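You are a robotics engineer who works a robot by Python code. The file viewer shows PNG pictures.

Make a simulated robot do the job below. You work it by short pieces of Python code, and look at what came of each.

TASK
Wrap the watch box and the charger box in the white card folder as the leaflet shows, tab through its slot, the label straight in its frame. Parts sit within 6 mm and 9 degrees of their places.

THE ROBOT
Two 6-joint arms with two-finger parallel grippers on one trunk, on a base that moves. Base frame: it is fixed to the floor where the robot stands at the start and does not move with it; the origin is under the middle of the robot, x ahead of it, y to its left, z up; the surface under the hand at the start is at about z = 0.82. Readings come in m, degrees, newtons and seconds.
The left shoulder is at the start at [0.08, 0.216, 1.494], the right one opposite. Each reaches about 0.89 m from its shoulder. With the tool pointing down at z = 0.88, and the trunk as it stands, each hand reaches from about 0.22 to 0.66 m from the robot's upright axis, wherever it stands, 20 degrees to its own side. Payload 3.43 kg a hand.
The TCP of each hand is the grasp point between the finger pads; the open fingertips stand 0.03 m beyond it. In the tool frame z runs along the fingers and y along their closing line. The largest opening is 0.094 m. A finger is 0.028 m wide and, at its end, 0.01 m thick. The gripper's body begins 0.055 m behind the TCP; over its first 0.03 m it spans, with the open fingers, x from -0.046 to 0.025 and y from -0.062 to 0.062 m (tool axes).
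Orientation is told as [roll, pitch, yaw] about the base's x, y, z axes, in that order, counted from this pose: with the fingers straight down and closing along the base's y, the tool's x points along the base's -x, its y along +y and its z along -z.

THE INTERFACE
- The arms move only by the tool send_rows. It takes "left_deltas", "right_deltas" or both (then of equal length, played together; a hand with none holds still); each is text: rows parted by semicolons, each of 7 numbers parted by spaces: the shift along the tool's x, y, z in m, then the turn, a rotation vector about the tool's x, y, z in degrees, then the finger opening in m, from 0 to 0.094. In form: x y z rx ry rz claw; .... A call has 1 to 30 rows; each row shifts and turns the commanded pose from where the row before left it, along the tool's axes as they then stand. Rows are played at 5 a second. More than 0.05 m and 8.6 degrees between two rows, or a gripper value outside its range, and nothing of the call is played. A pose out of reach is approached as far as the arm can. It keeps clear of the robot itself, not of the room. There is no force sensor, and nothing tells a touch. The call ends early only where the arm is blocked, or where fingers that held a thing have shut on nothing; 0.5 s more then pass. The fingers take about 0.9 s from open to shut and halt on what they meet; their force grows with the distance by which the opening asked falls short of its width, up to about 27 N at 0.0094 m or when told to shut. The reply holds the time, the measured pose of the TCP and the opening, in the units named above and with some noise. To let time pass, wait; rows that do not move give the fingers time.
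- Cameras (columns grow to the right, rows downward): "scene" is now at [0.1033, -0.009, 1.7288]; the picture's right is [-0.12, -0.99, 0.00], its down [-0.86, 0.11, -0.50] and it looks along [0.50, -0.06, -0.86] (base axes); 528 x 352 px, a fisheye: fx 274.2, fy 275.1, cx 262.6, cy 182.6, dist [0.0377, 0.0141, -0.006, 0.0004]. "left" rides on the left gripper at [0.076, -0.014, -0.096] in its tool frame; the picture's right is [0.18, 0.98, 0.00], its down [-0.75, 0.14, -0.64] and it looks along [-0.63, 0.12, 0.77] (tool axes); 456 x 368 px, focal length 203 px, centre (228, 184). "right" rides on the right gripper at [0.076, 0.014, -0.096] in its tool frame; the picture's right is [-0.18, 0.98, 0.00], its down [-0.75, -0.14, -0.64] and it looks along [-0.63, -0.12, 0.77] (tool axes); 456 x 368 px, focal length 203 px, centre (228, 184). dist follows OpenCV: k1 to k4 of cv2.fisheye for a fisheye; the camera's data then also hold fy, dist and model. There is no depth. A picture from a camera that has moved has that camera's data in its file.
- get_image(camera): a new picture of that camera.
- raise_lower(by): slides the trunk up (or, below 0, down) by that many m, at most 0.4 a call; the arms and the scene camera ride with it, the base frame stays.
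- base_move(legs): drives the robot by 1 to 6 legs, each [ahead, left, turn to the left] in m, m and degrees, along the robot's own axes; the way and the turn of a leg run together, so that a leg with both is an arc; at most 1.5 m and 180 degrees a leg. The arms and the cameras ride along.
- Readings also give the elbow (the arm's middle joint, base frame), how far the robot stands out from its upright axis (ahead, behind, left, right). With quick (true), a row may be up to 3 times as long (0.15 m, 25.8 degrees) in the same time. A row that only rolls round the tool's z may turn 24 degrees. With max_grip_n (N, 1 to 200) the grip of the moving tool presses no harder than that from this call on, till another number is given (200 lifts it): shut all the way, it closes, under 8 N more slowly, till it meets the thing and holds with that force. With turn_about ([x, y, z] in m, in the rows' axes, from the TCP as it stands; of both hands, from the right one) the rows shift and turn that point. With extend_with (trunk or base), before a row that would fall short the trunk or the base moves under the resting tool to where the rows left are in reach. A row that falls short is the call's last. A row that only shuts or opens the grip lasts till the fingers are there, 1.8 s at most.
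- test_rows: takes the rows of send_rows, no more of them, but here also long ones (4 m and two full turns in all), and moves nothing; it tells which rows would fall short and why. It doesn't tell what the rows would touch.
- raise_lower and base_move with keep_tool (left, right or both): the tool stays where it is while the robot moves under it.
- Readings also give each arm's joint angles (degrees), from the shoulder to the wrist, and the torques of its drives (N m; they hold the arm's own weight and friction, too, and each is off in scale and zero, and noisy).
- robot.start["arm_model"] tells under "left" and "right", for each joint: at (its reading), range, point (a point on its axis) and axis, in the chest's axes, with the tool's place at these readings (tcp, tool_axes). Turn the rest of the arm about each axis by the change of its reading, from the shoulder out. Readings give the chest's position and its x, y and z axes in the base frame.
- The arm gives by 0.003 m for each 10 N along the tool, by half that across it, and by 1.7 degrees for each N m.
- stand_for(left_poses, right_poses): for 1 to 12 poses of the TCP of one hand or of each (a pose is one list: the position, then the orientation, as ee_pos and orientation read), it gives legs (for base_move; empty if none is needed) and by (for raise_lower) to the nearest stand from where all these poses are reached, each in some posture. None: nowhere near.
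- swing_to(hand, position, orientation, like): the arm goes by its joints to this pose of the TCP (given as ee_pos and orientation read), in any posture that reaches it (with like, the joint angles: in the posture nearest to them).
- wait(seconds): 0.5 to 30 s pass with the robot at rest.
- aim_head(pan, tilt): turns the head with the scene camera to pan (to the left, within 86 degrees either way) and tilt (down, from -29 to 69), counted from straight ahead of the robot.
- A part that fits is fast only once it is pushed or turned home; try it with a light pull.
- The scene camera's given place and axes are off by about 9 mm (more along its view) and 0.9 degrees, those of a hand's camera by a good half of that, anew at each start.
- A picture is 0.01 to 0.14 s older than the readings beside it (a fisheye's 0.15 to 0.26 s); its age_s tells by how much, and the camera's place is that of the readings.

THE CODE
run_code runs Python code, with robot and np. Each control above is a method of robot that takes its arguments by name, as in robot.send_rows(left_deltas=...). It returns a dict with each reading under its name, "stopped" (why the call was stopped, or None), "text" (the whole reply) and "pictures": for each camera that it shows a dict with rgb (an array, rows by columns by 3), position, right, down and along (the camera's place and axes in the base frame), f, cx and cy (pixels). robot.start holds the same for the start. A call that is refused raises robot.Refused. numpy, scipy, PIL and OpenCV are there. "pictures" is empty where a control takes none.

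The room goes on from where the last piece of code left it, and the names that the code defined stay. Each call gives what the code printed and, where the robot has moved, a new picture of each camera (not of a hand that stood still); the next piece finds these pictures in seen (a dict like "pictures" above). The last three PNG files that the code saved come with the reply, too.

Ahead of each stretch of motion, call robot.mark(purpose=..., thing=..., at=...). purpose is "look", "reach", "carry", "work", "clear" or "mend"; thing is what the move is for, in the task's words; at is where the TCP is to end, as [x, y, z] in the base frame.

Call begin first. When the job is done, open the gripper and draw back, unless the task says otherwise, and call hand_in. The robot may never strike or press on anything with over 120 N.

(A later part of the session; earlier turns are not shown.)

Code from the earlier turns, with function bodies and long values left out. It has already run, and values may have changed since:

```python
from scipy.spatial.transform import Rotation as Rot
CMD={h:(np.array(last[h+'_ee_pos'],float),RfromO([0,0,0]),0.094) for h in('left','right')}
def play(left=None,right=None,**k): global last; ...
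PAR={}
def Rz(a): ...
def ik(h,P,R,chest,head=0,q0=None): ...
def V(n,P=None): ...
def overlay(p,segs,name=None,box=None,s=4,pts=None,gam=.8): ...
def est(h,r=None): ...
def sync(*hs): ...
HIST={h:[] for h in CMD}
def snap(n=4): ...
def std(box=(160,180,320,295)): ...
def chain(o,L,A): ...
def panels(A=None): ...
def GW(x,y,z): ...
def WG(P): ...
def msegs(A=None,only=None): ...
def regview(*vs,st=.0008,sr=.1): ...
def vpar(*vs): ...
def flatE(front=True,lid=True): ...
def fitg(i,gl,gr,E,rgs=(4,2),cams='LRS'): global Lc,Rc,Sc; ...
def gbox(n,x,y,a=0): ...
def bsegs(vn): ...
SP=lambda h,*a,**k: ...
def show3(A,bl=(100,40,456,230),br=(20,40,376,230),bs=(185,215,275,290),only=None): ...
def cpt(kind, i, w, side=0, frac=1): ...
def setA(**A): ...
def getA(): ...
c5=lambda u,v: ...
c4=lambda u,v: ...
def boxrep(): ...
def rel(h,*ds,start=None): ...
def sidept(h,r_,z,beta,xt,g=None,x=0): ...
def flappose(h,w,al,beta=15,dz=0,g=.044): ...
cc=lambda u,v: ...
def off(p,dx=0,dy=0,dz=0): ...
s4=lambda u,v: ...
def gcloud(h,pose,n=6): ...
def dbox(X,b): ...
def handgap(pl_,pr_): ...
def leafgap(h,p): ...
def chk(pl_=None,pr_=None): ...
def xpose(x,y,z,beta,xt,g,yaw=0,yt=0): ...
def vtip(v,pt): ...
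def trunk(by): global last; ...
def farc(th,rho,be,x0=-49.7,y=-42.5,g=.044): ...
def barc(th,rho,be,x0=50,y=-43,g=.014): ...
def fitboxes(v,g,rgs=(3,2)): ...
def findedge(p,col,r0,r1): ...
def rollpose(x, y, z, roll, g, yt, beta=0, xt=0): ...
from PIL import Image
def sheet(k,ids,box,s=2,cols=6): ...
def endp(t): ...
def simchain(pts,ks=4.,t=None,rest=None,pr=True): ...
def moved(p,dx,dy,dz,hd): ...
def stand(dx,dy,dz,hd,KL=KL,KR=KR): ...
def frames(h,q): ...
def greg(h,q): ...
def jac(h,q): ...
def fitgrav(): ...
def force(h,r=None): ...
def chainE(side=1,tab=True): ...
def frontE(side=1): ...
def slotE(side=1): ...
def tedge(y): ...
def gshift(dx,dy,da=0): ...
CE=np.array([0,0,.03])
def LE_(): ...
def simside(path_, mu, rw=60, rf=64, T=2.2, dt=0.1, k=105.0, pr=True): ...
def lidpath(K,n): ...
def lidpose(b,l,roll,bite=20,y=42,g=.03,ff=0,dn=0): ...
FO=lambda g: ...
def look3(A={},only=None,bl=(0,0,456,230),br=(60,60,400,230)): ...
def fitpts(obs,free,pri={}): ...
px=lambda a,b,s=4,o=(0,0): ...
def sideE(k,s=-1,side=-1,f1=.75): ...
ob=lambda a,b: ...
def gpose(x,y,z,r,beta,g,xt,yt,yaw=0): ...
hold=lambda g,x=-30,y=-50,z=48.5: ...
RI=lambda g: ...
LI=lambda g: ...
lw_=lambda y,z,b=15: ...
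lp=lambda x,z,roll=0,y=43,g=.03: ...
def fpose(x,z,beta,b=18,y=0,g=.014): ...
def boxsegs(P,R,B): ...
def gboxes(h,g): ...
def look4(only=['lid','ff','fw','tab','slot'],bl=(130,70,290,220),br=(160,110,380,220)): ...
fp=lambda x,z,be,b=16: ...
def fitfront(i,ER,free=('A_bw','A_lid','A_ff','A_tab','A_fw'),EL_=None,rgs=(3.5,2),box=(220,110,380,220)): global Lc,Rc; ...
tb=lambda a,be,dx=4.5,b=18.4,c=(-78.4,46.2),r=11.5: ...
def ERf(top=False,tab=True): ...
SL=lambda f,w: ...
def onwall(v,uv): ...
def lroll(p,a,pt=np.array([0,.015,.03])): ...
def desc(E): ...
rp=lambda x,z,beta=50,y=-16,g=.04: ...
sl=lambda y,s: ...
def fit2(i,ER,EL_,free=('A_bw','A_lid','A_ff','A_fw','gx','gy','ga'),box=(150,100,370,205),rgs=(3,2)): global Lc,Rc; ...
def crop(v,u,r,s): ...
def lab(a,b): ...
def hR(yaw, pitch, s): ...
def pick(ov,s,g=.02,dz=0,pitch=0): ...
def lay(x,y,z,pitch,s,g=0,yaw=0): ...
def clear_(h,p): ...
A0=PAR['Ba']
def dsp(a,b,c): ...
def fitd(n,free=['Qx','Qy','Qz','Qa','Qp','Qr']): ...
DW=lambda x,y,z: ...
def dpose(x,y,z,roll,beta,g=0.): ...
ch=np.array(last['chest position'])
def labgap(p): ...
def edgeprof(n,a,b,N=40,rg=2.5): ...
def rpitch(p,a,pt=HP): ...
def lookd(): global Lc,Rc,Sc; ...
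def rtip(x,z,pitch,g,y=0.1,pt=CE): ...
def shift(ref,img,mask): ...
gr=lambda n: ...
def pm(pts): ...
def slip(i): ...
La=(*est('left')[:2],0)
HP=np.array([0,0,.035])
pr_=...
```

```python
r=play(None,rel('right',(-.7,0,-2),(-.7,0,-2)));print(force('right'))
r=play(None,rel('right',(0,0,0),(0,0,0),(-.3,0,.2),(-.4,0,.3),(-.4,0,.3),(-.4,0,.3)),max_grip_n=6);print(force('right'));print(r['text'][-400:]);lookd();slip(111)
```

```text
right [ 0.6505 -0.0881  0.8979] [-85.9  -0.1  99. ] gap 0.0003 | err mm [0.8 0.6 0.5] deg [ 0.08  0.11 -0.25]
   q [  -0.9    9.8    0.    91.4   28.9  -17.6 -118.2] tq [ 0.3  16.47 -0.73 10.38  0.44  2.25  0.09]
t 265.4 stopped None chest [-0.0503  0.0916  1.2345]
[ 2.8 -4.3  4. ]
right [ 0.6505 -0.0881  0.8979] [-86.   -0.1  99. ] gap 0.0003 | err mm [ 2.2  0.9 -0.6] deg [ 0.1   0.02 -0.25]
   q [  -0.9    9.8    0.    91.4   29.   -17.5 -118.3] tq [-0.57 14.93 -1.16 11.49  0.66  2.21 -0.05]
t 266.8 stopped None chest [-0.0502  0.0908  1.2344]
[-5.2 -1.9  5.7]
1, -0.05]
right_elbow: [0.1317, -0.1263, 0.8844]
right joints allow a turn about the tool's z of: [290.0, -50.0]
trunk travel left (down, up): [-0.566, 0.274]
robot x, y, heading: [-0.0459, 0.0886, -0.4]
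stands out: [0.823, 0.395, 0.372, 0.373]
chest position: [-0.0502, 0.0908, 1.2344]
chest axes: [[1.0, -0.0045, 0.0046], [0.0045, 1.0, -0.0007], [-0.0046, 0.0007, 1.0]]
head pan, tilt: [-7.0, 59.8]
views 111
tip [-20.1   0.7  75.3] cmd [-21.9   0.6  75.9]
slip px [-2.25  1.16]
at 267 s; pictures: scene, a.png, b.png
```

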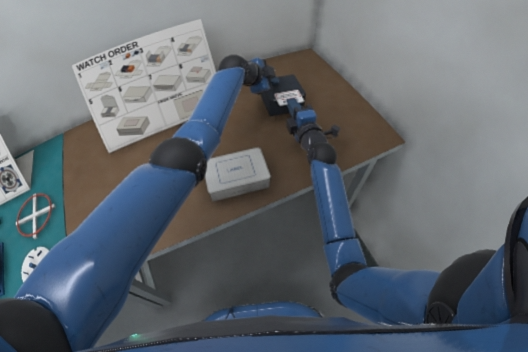

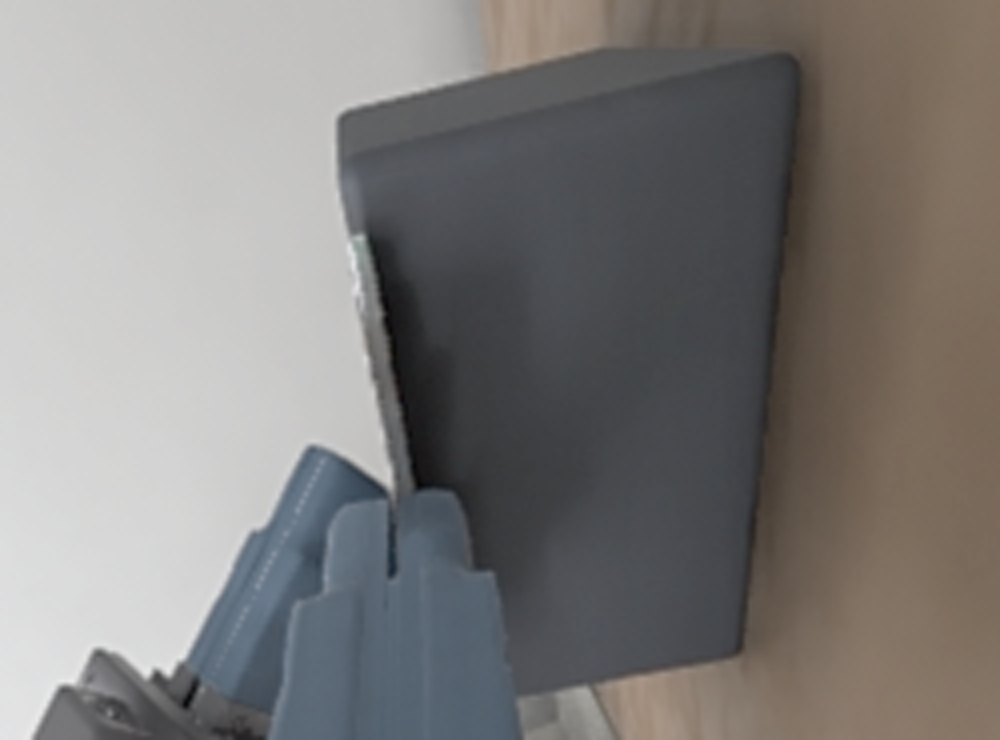

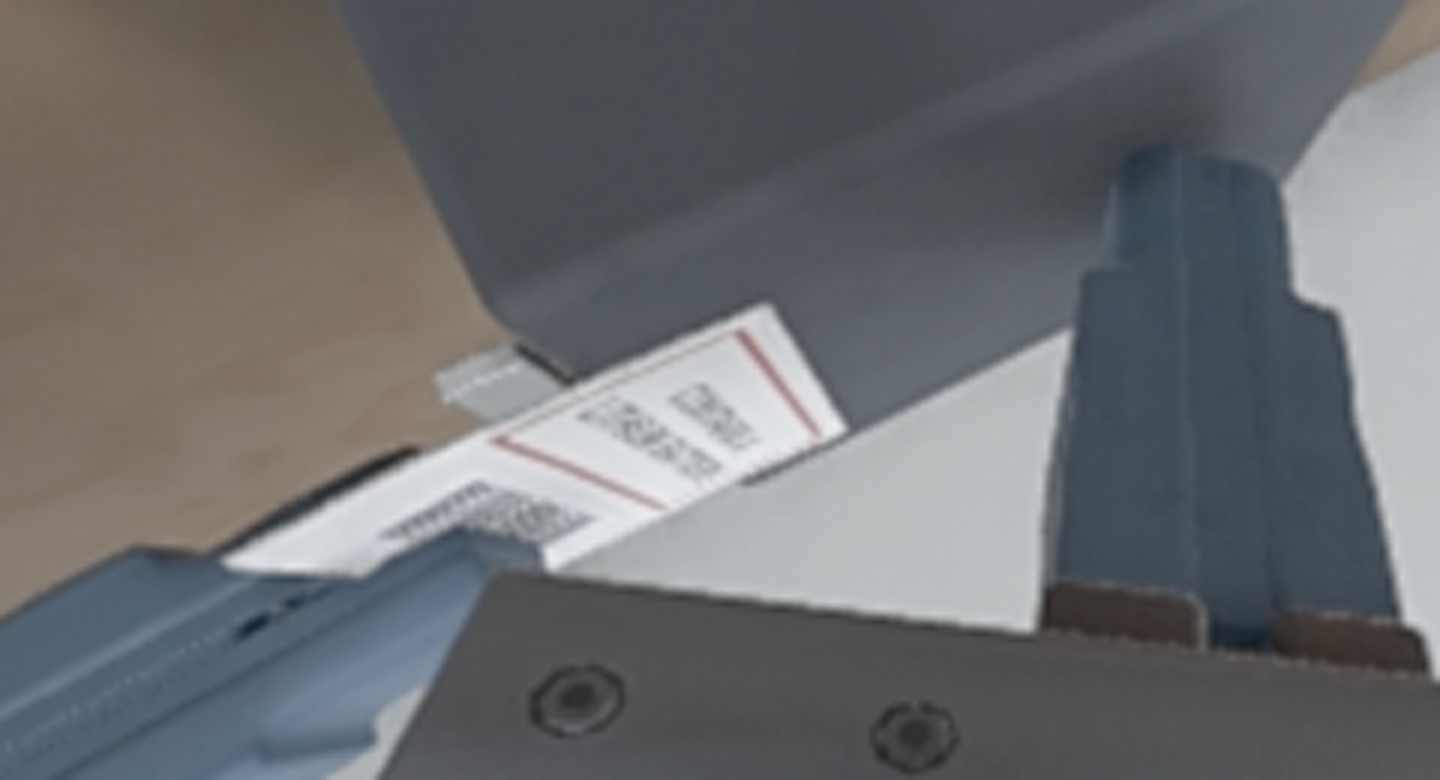

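```python
ims=[overlay(V(f'L{i}'),[],None,(98,155,184,205),8,gam=.6) for i in(97,101,107,108,109,111)]
Image.fromarray(np.vstack([np.hstack(ims[k:k+2]) for k in(0,2,4)])).save('a.png')
ims=[overlay(V(f'R{i}'),[],None,(208,60,238,140),10,gam=.6) for i in(90,97,101,107,111)]
Image.fromarray(np.hstack(ims)).save('b.png')
ims=[overlay(V(f'R{i}'),[],None,(170,60,255,140),8,gam=.6) for i in(100,109)]
Image.fromarray(np.hstack(ims)).save('c.png')
```

```text
at 267 s; pictures: a.png, b.png, c.png
```

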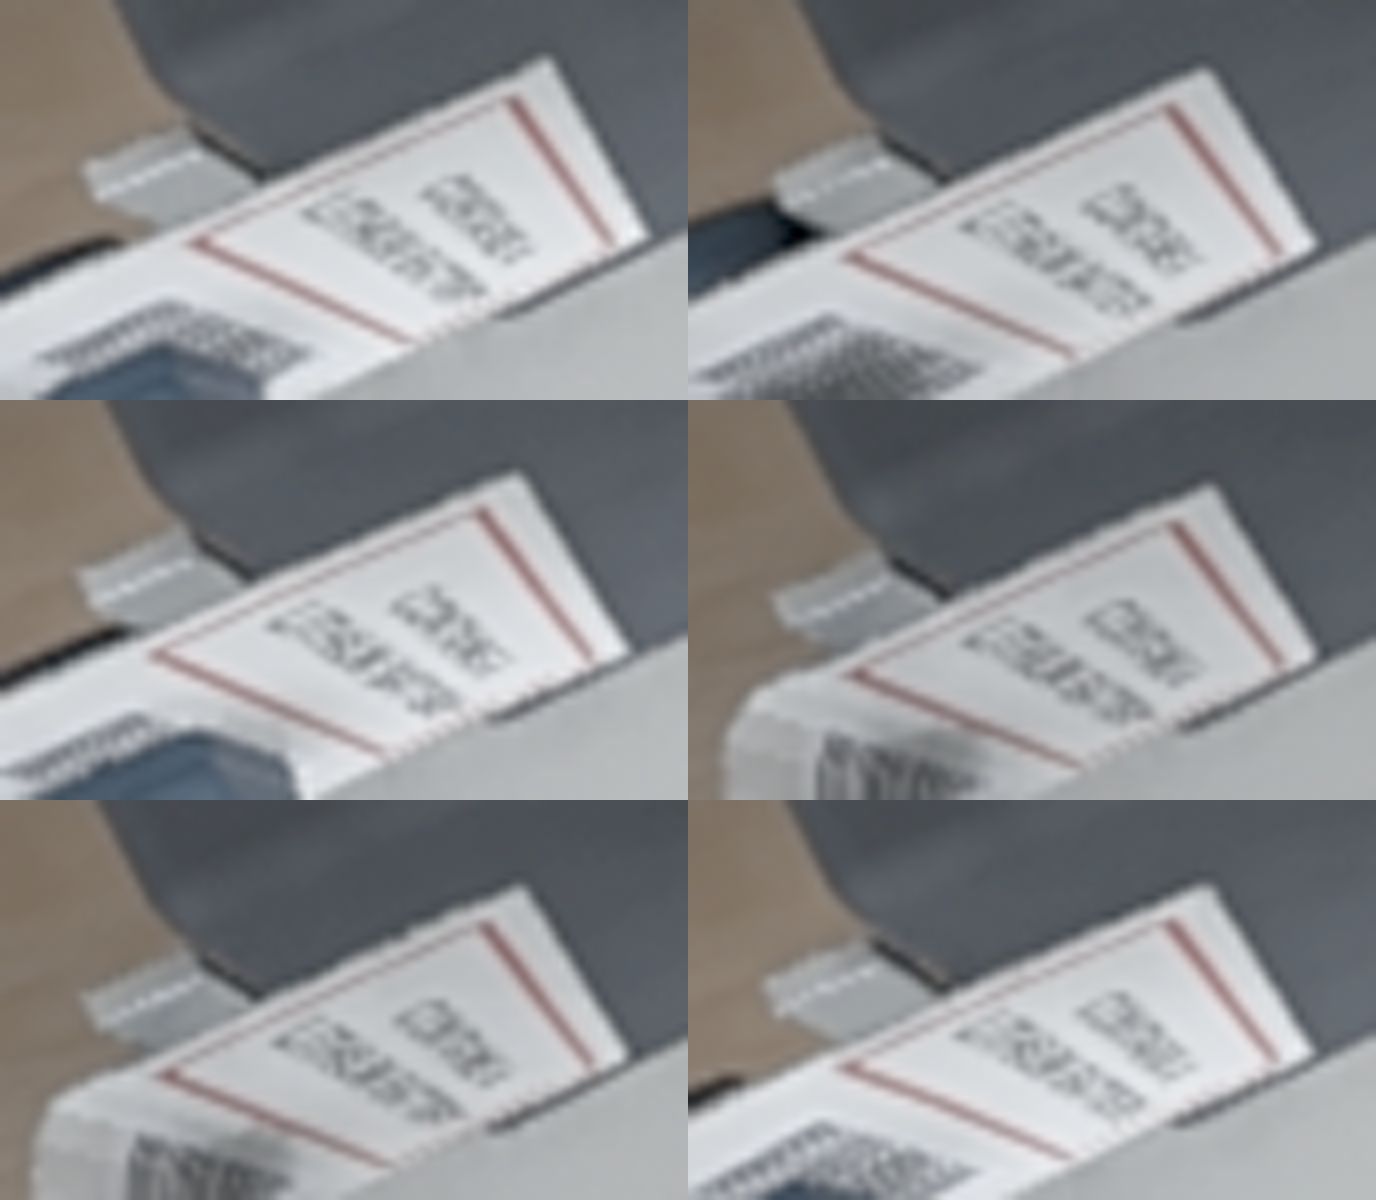

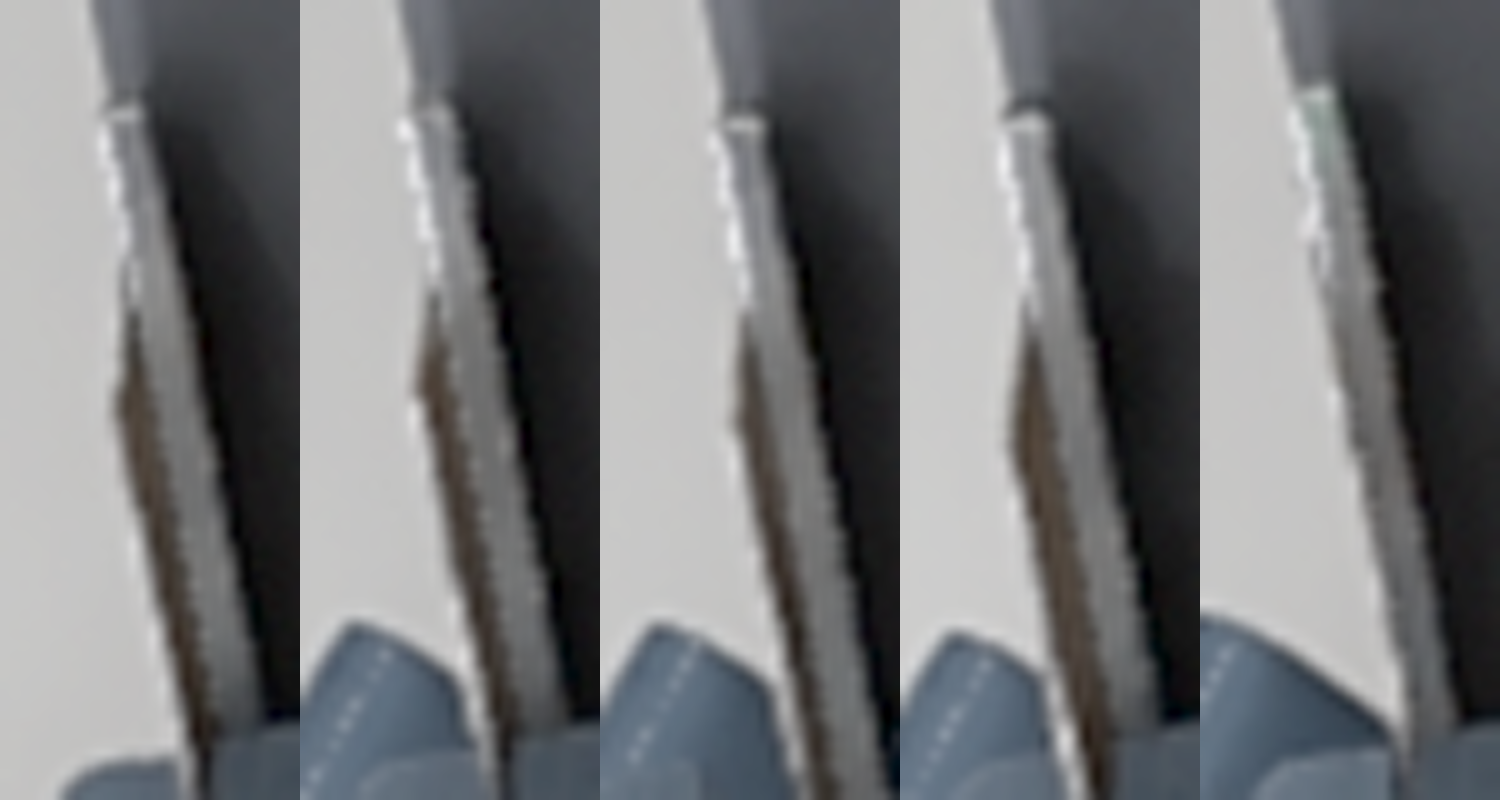

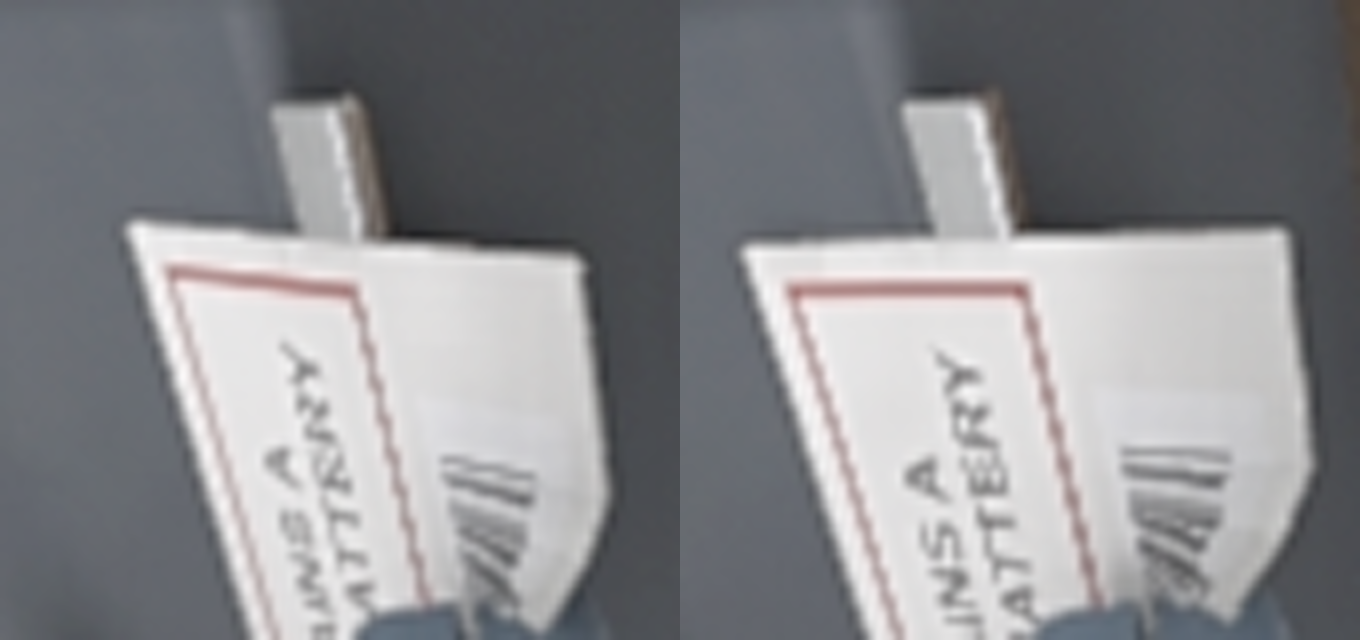

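```python
def rroll(p,a,ax=(1,0,0),pt=CE):
    P,R,g=p;Q=Rot.from_rotvec(Rz(A0)@(np.array(ax)*np.radians(a))).as_matrix();c=P+R@pt
    return (c+Q@(P-c),Q@R,g)
b=CMD['right']
pr_=[off(rroll(b,a),dx,0,dz) for a,dx,dz in[(0,0,0),(0,0,1.5),(1,0,3),(2.5,-.3,4),(4,-.6,4.7),(5.5,-.9,5.3)]]
robot.mark(purpose='work',thing='label',at=pr_[-1][0].tolist())
r=play(None,pr_,max_grip_n=200);print(force('left'),force('right'));lookd();slip(112)
```

```text
right [ 0.6504 -0.0882  0.8987] [-85.2  -4.4  99. ] gap 0.0021 | err mm [ 3.   1.1 -5.1] deg [-1.21  0.61 -0.18]
   q [  -0.7    9.8    0.    92.1   28.1  -19.1 -113.2] tq [-0.12 20.29 -1.08 14.14  1.28  3.63  0.57]
t 268.4 stopped None chest [-0.0493  0.0916  1.2349]
[ 18.3  -6.6 -27.7] [-0.5 -2.  12. ]
views 112
tip [-20.3   0.7  75.6] cmd [-22.8   0.6  81.2]
slip px [-2.46  1.19]
at 268 s; pictures: scene, right, a.png, b.png
```

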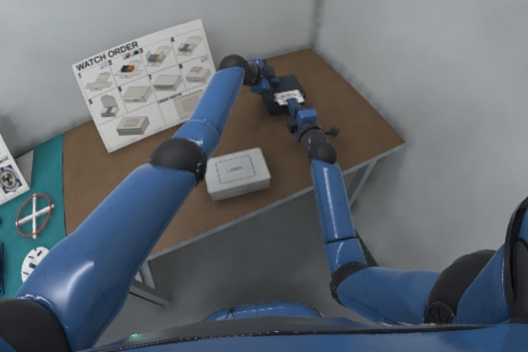

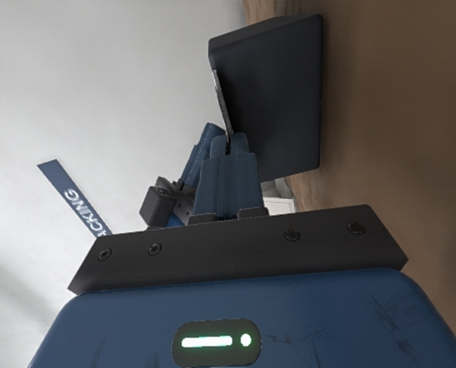

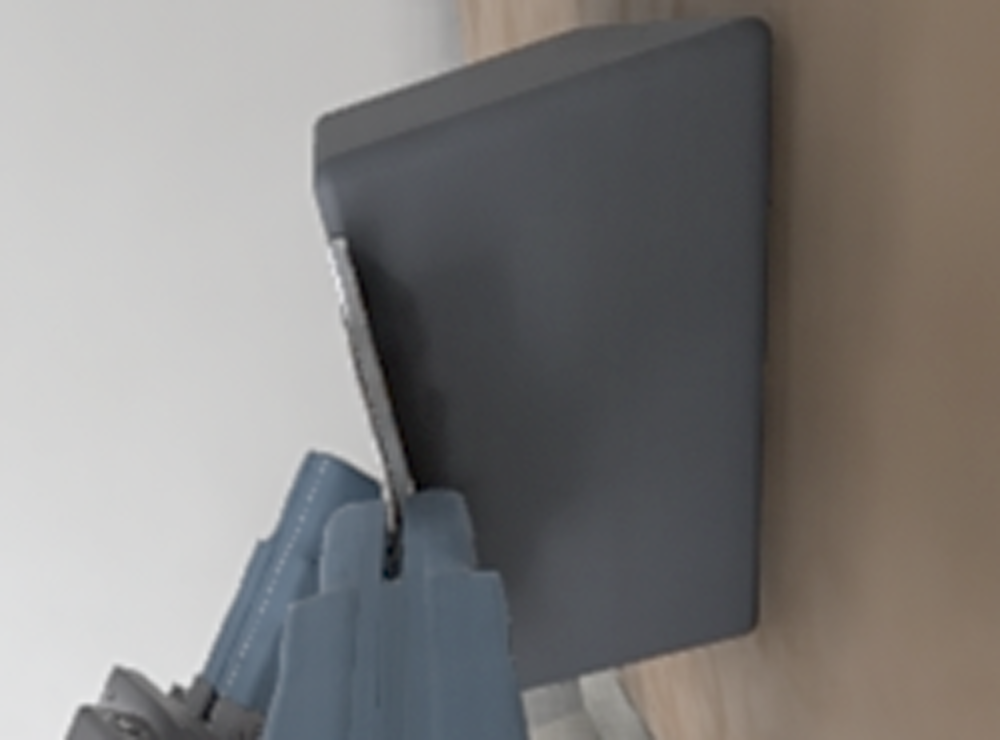

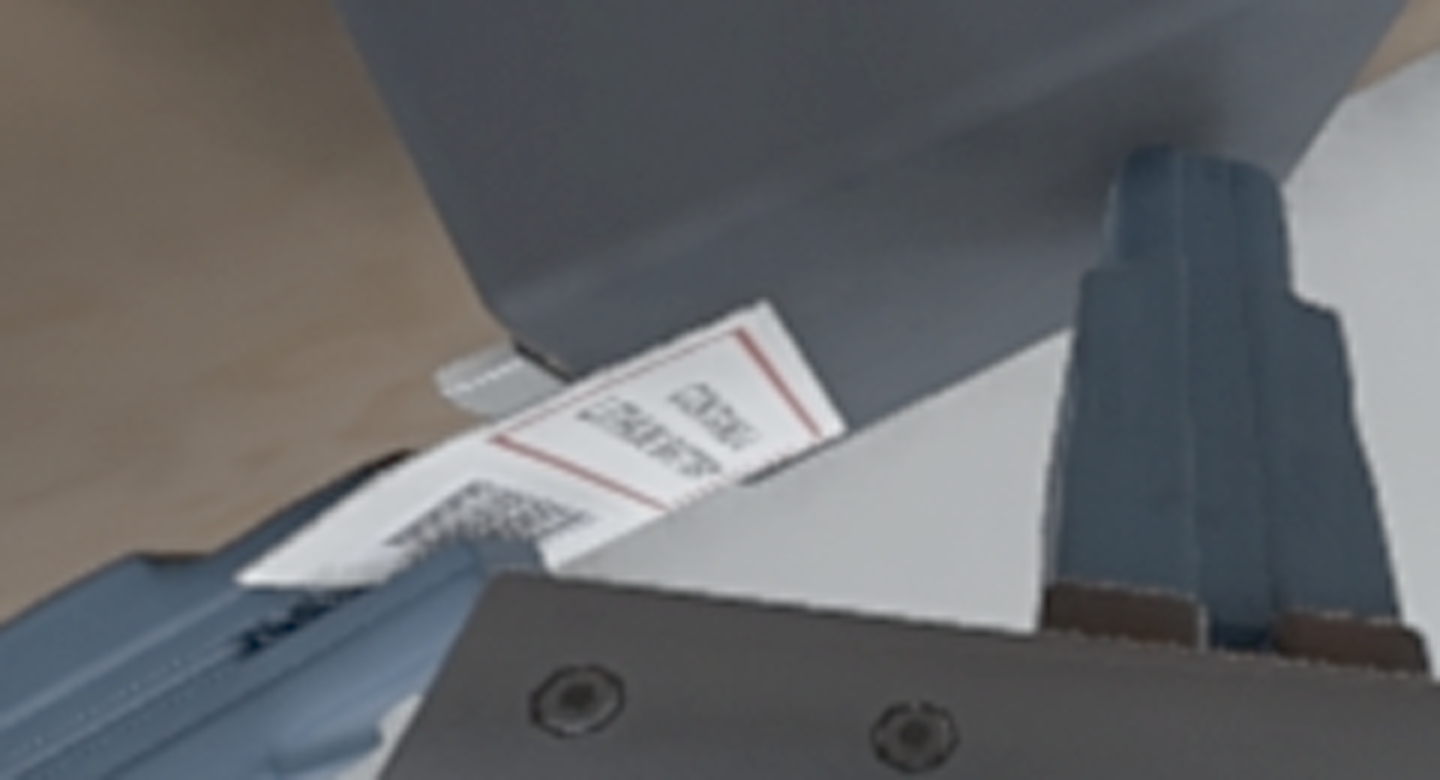

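```python
pr_=[rroll(rtip(-22.5,76.5,3,0,y=.6),3),rroll(rtip(-22.5,73,1.5,0,y=.6),1),rtip(-22.7,71.5,0,0,y=.4),rtip(-23,72.5,0,0),rtip(-23.2,74.5,0,.012),rtip(-23.2,75.3,0,.012),rtip(-23.2,75.3,0,.012)]
robot.mark(purpose='mend',thing='label',at=pr_[-1][0].tolist())
r=play(None,pr_);print(force('left'),force('right'));lookd();slip(113)
```

```text
right [ 0.6454 -0.0871  0.8966] [-90.3  -0.1  99.3] gap 0.0126 | err mm [-1.6  2.6  0.9] deg [ 0.15 -0.28  0.05]
   q [  -0.7    9.3    0.    89.2   46.8  -12.2 -135.8] tq [ 0.31 14.57 -1.05  7.63  0.32  1.05 -0.15]
t 269.9 stopped None chest [-0.0516  0.0921  1.2353]
[ 12.4  -4.  -25. ] [11.4 -3.8 -3.5]
views 113
tip [-23.9   1.9  76.9] cmd [-23.2   0.1  75.3]
slip px [-2.48  0.93]
at 270 s; pictures: scene, right, a.png, b.png
```

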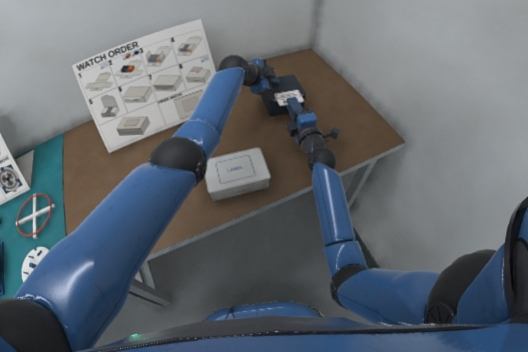

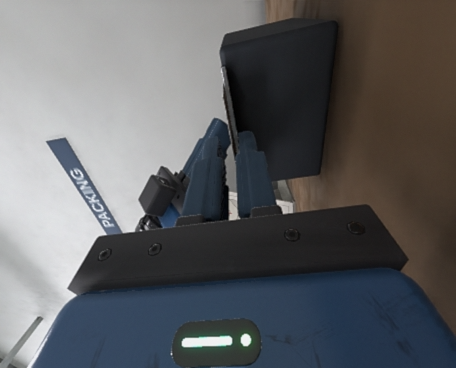

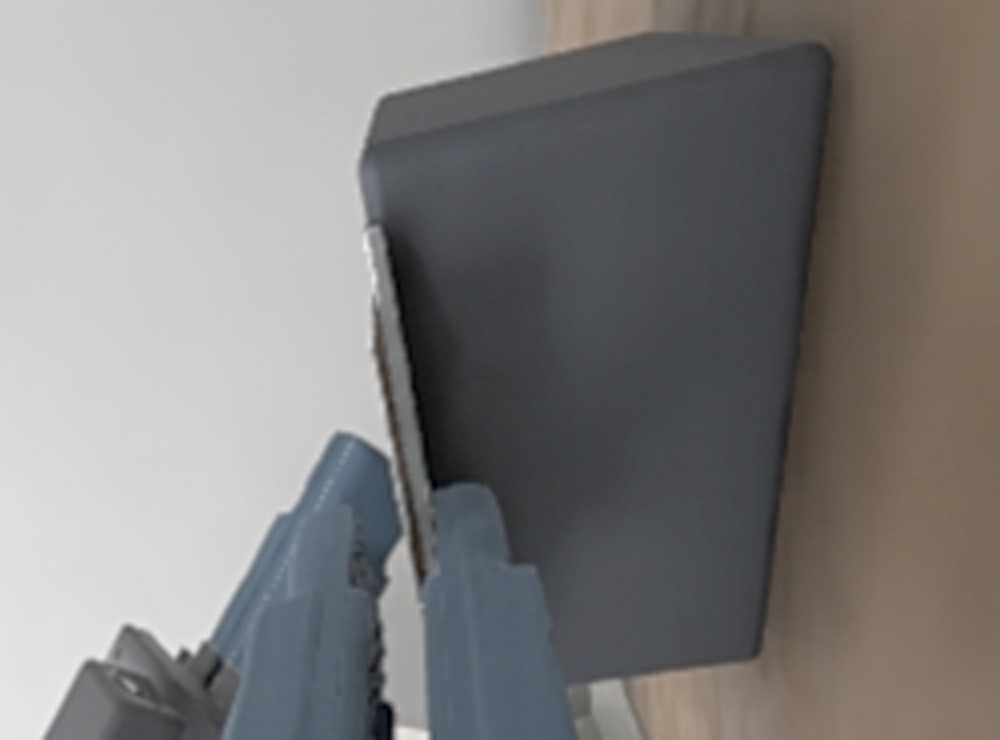

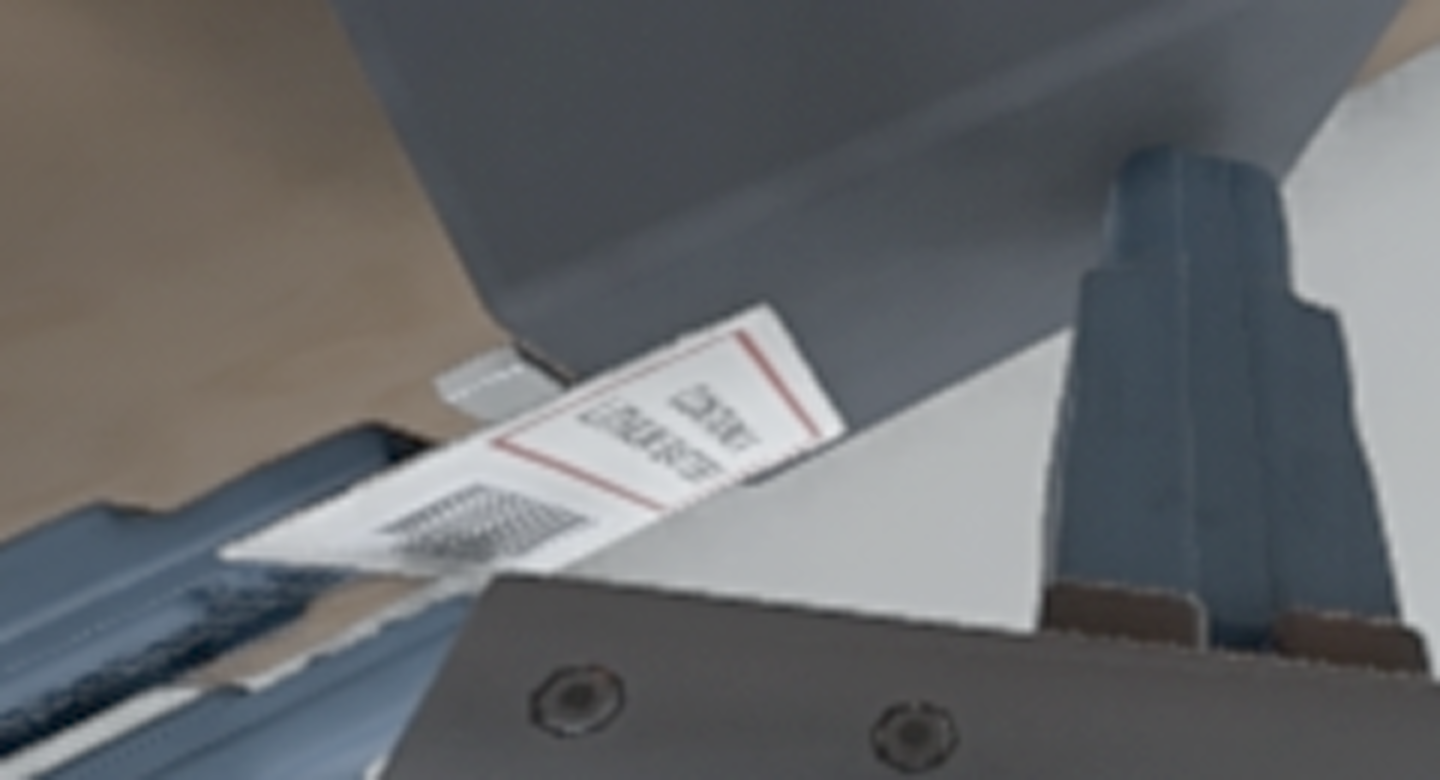

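```python
pl_=rel('left',(-1.2,0,5),(-1.2,0,6),(-1,0,6),(-.2,0,6),(0,0,5))
pr_=[CMD['right']]*2+[rtip(-20,75.3,0,.012),rtip(-17,75.5,0,.012),rtip(-15,75.5,0,.012)]
robot.mark(purpose='mend',thing='label',at=pr_[-1][0].tolist())
r=play(pl_,pr_);print(force('left'),force('right'));lookd()
PAR.update(Qx=-.008,Qy=0,Qz=0,Qa=0,Qp=0,Qr=0);fitd('R114',['Qx','Qy','Qa'])
```

```text
left [ 0.75   -0.0324  0.934 ] [  41.7  -30.3 -105.3] gap 0.0 | err mm [ 0.  -0.4 -1.6] deg [-0.03 -0.06  0.11]
   q [-20.4  57.2   0.   38.9  23.6 -51.4 -80.2] tq [ 0.45 24.34  0.3   7.97  0.34  0.95 -0.1 ]
right [ 0.6606 -0.088   0.8931] [-90.   -0.3  99.4] gap 0.0126 | err mm [ 5.5  0.4 -2.8] deg [0.3  0.05 0.15]
   q [  -0.8   10.6    0.    87.6   47.4  -12.  -136.5] tq [ 0.6  13.96 -1.28  7.88  0.23  1.04 -0.17]
t 271.5 stopped None chest [-0.0436  0.0894  1.2342]
[-1.2  0.8  0.6] [ 8.4 -3.8 -3.5]
views 114
tip [-9.9 -0.8 72.9] cmd [-15.    0.1  75.5]
cost 23.7 n 157
cost 6.7 n 154
cost 3.7 n 155
R114 {'Qx': -6.85, 'Qy': -0.07, 'Qa': 0.43} tip [-18.8  -0.6  73.1]
at 272 s; pictures: scene, right, left, b.png, a.png
```

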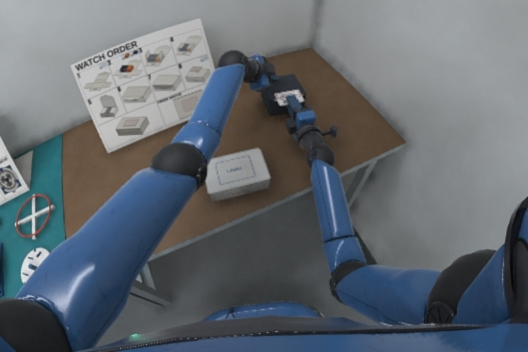

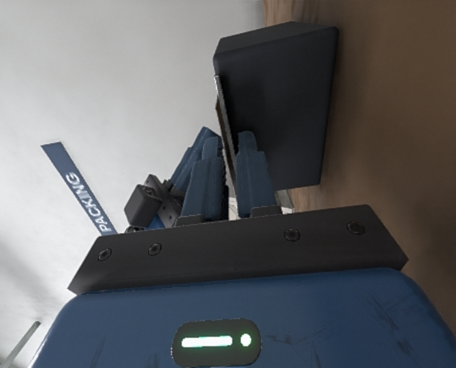

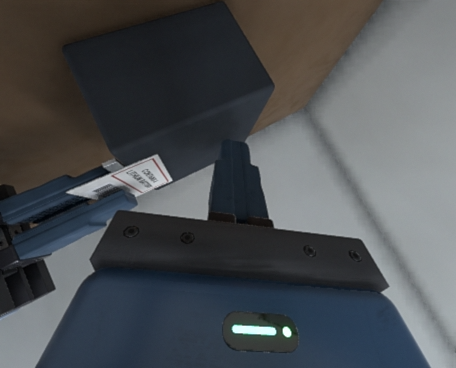

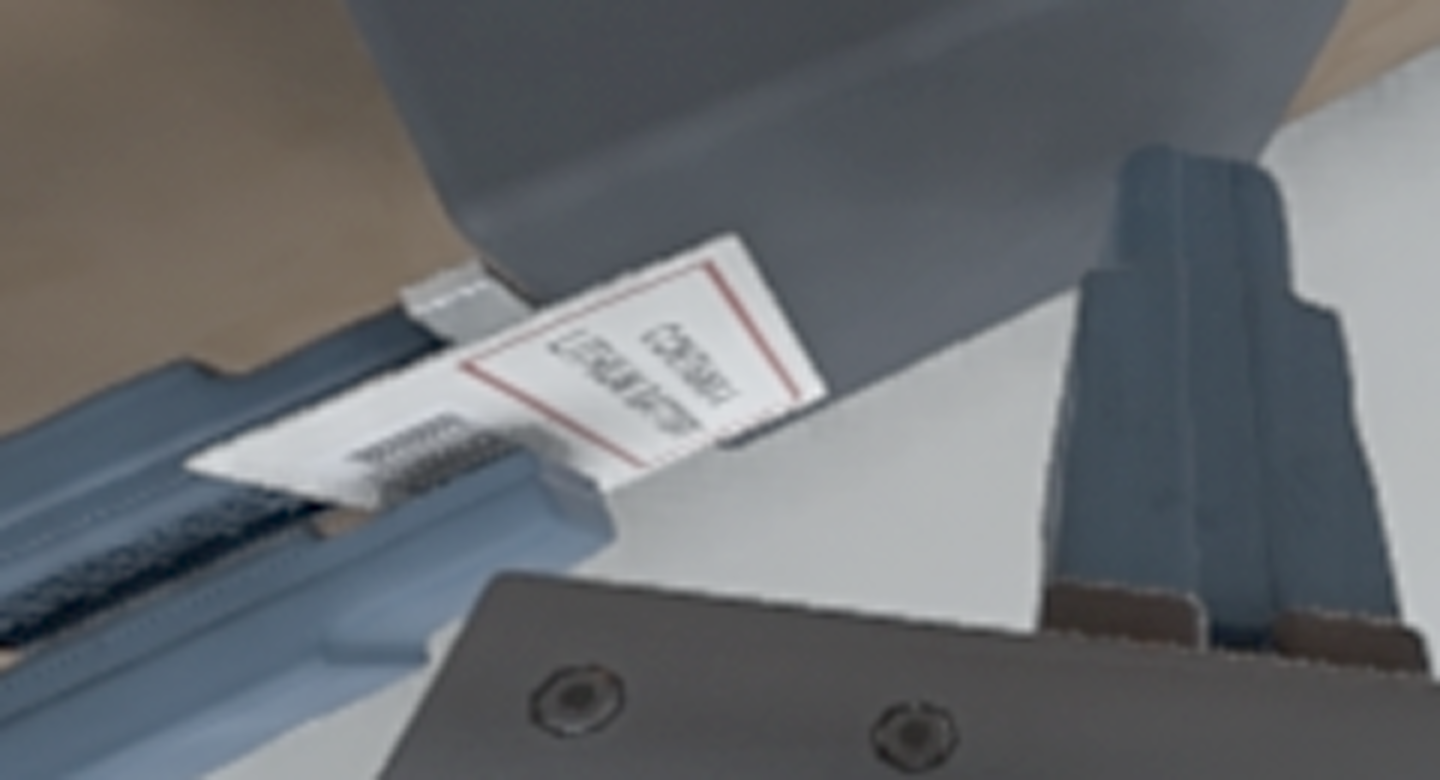

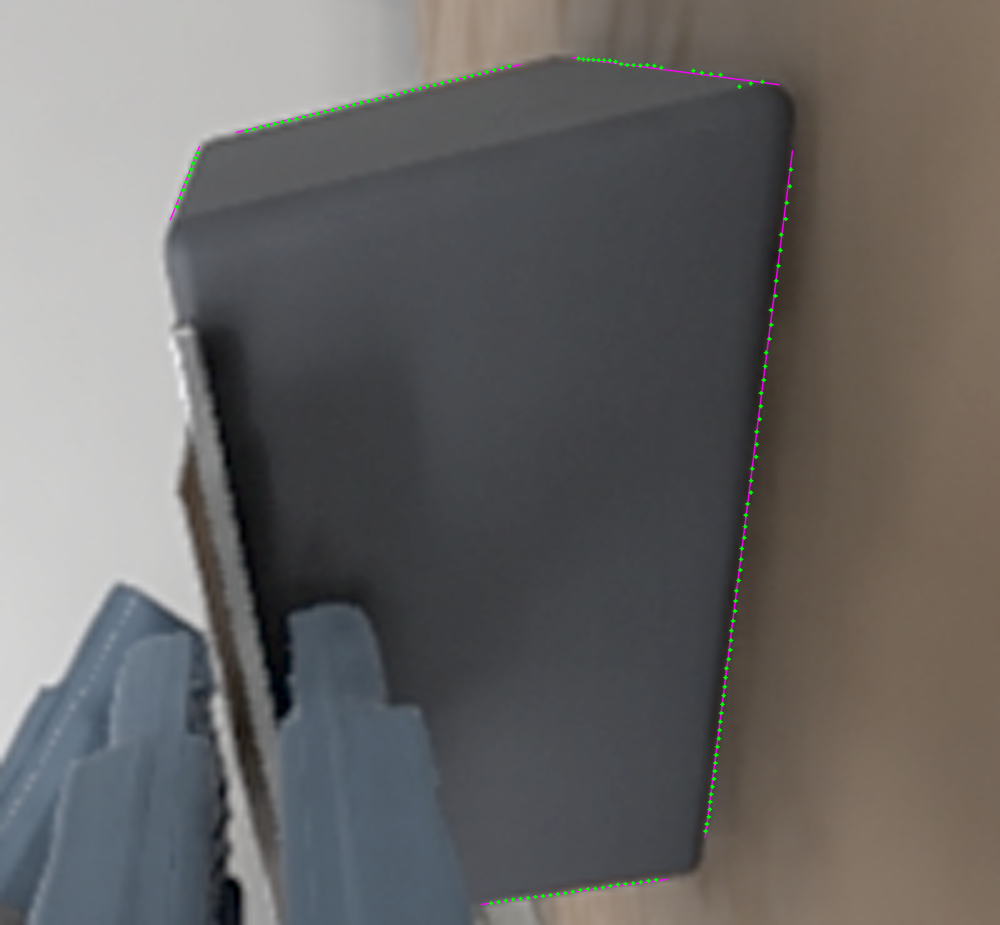

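```python
sync('right');HIST['right']=[]
pr_=[rtip(-10.3,75,0,.012),rtip(-10.5,76,0,.012),rtip(-10.5,76,0,0),rtip(-14,76.3,0,0),rtip(-22,77,0,0),rtip(-30,77.5,0,0),rtip(-33,78,0,0)]
robot.mark(purpose='work',thing='label',at=pr_[-1][0].tolist())
r=play(None,pr_);print(force('left'),force('right'));lookd()
PAR.update(Qx=-.022);fitd('R115',['Qx','Qy','Qa'])
```

```text
right [ 0.6421 -0.09    0.8963] [-89.6   0.   99. ] gap 0.0005 | err mm [ 4.8  1.3 -2.1] deg [-0.06  0.39 -0.25]
   q [  -0.9    7.5    0.    92.4   38.7  -13.2 -128. ] tq [ 1.26 11.47 -0.45  9.88  0.25  1.63 -0.23]
t 273.7 stopped None chest [-0.0411  0.0906  1.2343]
[-0.8  0.3  0.1] [-4.8 -4.4  0.6]
views 115
tip [-27.5   0.5  74.4] cmd [-33.    0.1  78. ]
cost 92.0 n 150
cost 86.0 n 151
cost 75.5 n 141
R115 {'Qx': -24.58, 'Qy': -0.21, 'Qa': 0.35} tip [-35.8   0.2  73.5]
at 274 s; pictures: scene, right, b.png, a.png
```

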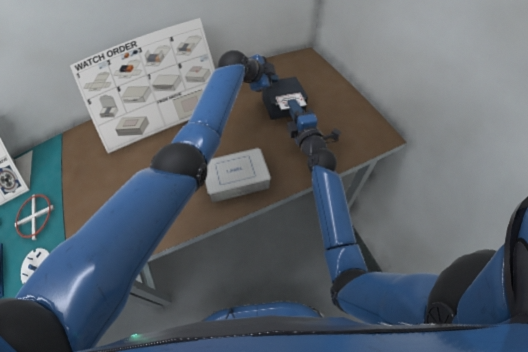

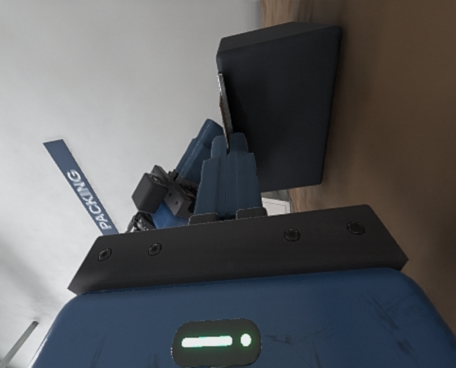

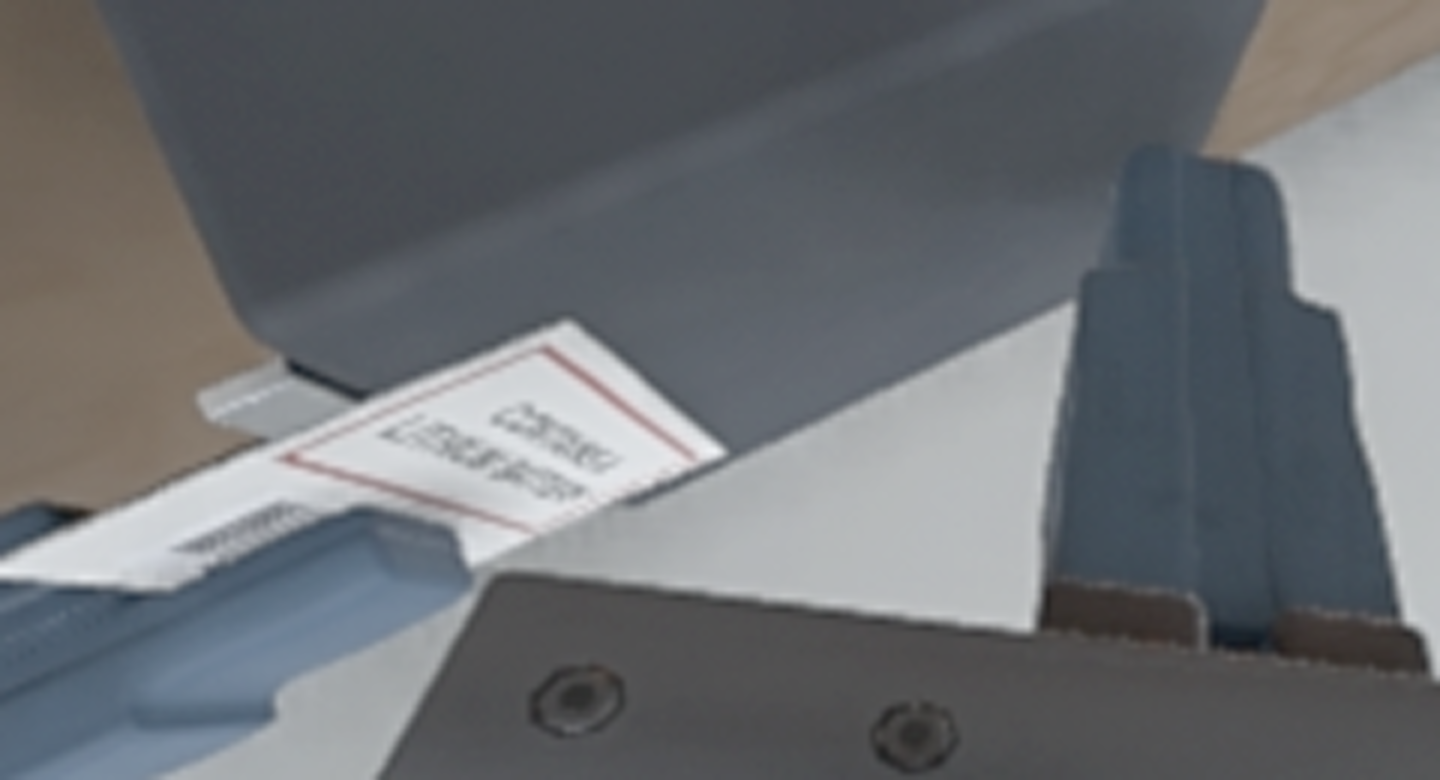

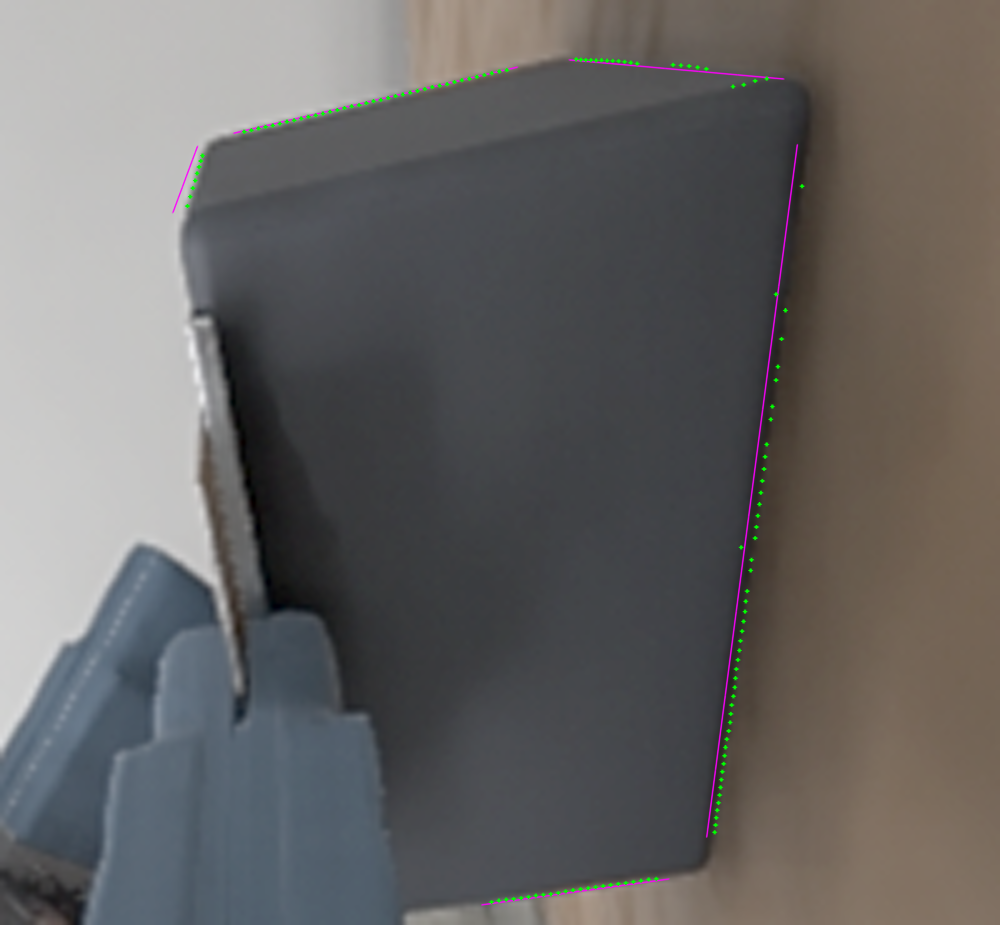

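```python
pr_=[rtip(x,z,0,0) for x,z in[(-30,77),(-26,75.5),(-22,75.3),(-17,76),(-11,76.8),(-5,77.6),(0,78.4),(4,79),(5.5,79),(3,77.5),(.8,76.5)]]
robot.mark(purpose='mend',thing='label dispenser',at=pr_[-1][0].tolist())
r=play(rel('left',*[(1.2,0,0)]*8),pr_);print(force('left'),force('right'));lookd()
PAR.update(Qx=.003);fitd('R116',['Qx','Qy','Qa','Qz'])
```

```text
left [ 0.7596 -0.0314  0.9351] [  41.9  -30.2 -105.4] gap 0.0 | err mm [ 0.1 -0.9 -0.5] deg [ 0.02 -0.25  0.11]
   q [-19.9  61.2   0.   30.8  25.5 -47.7 -83. ] tq [ 0.56 24.03  0.1   8.43  0.27  0.82  0.01]
right [ 0.6637 -0.0877  0.8964] [-89.8   0.   98.8] gap 0.0005 | err mm [-7.  -1.8 -0.5] deg [-0.03  0.2  -0.45]
   q [  -1.2   11.5    0.    86.8   43.4  -11.7 -132.8] tq [-0.64 20.51 -0.82  8.5   0.13  1.43 -0.2 ]
t 276.8 stopped None chest [-0.0458  0.0904  1.2347]
[-2.1  1.9  1.2] [23.5 -4.2 -1.4]
views 116
tip [-5.7 -0.6 76. ] cmd [ 0.8  0.1 76.5]
cost 49.5 n 152
cost 41.1 n 152
cost 32.0 n 146
R116 {'Qx': -1.82, 'Qy': -0.11, 'Qa': -0.23, 'Qz': 0.74} tip [-14.   -1.2  75.9]
at 277 s; pictures: scene, right, left, b.png, a.png
```

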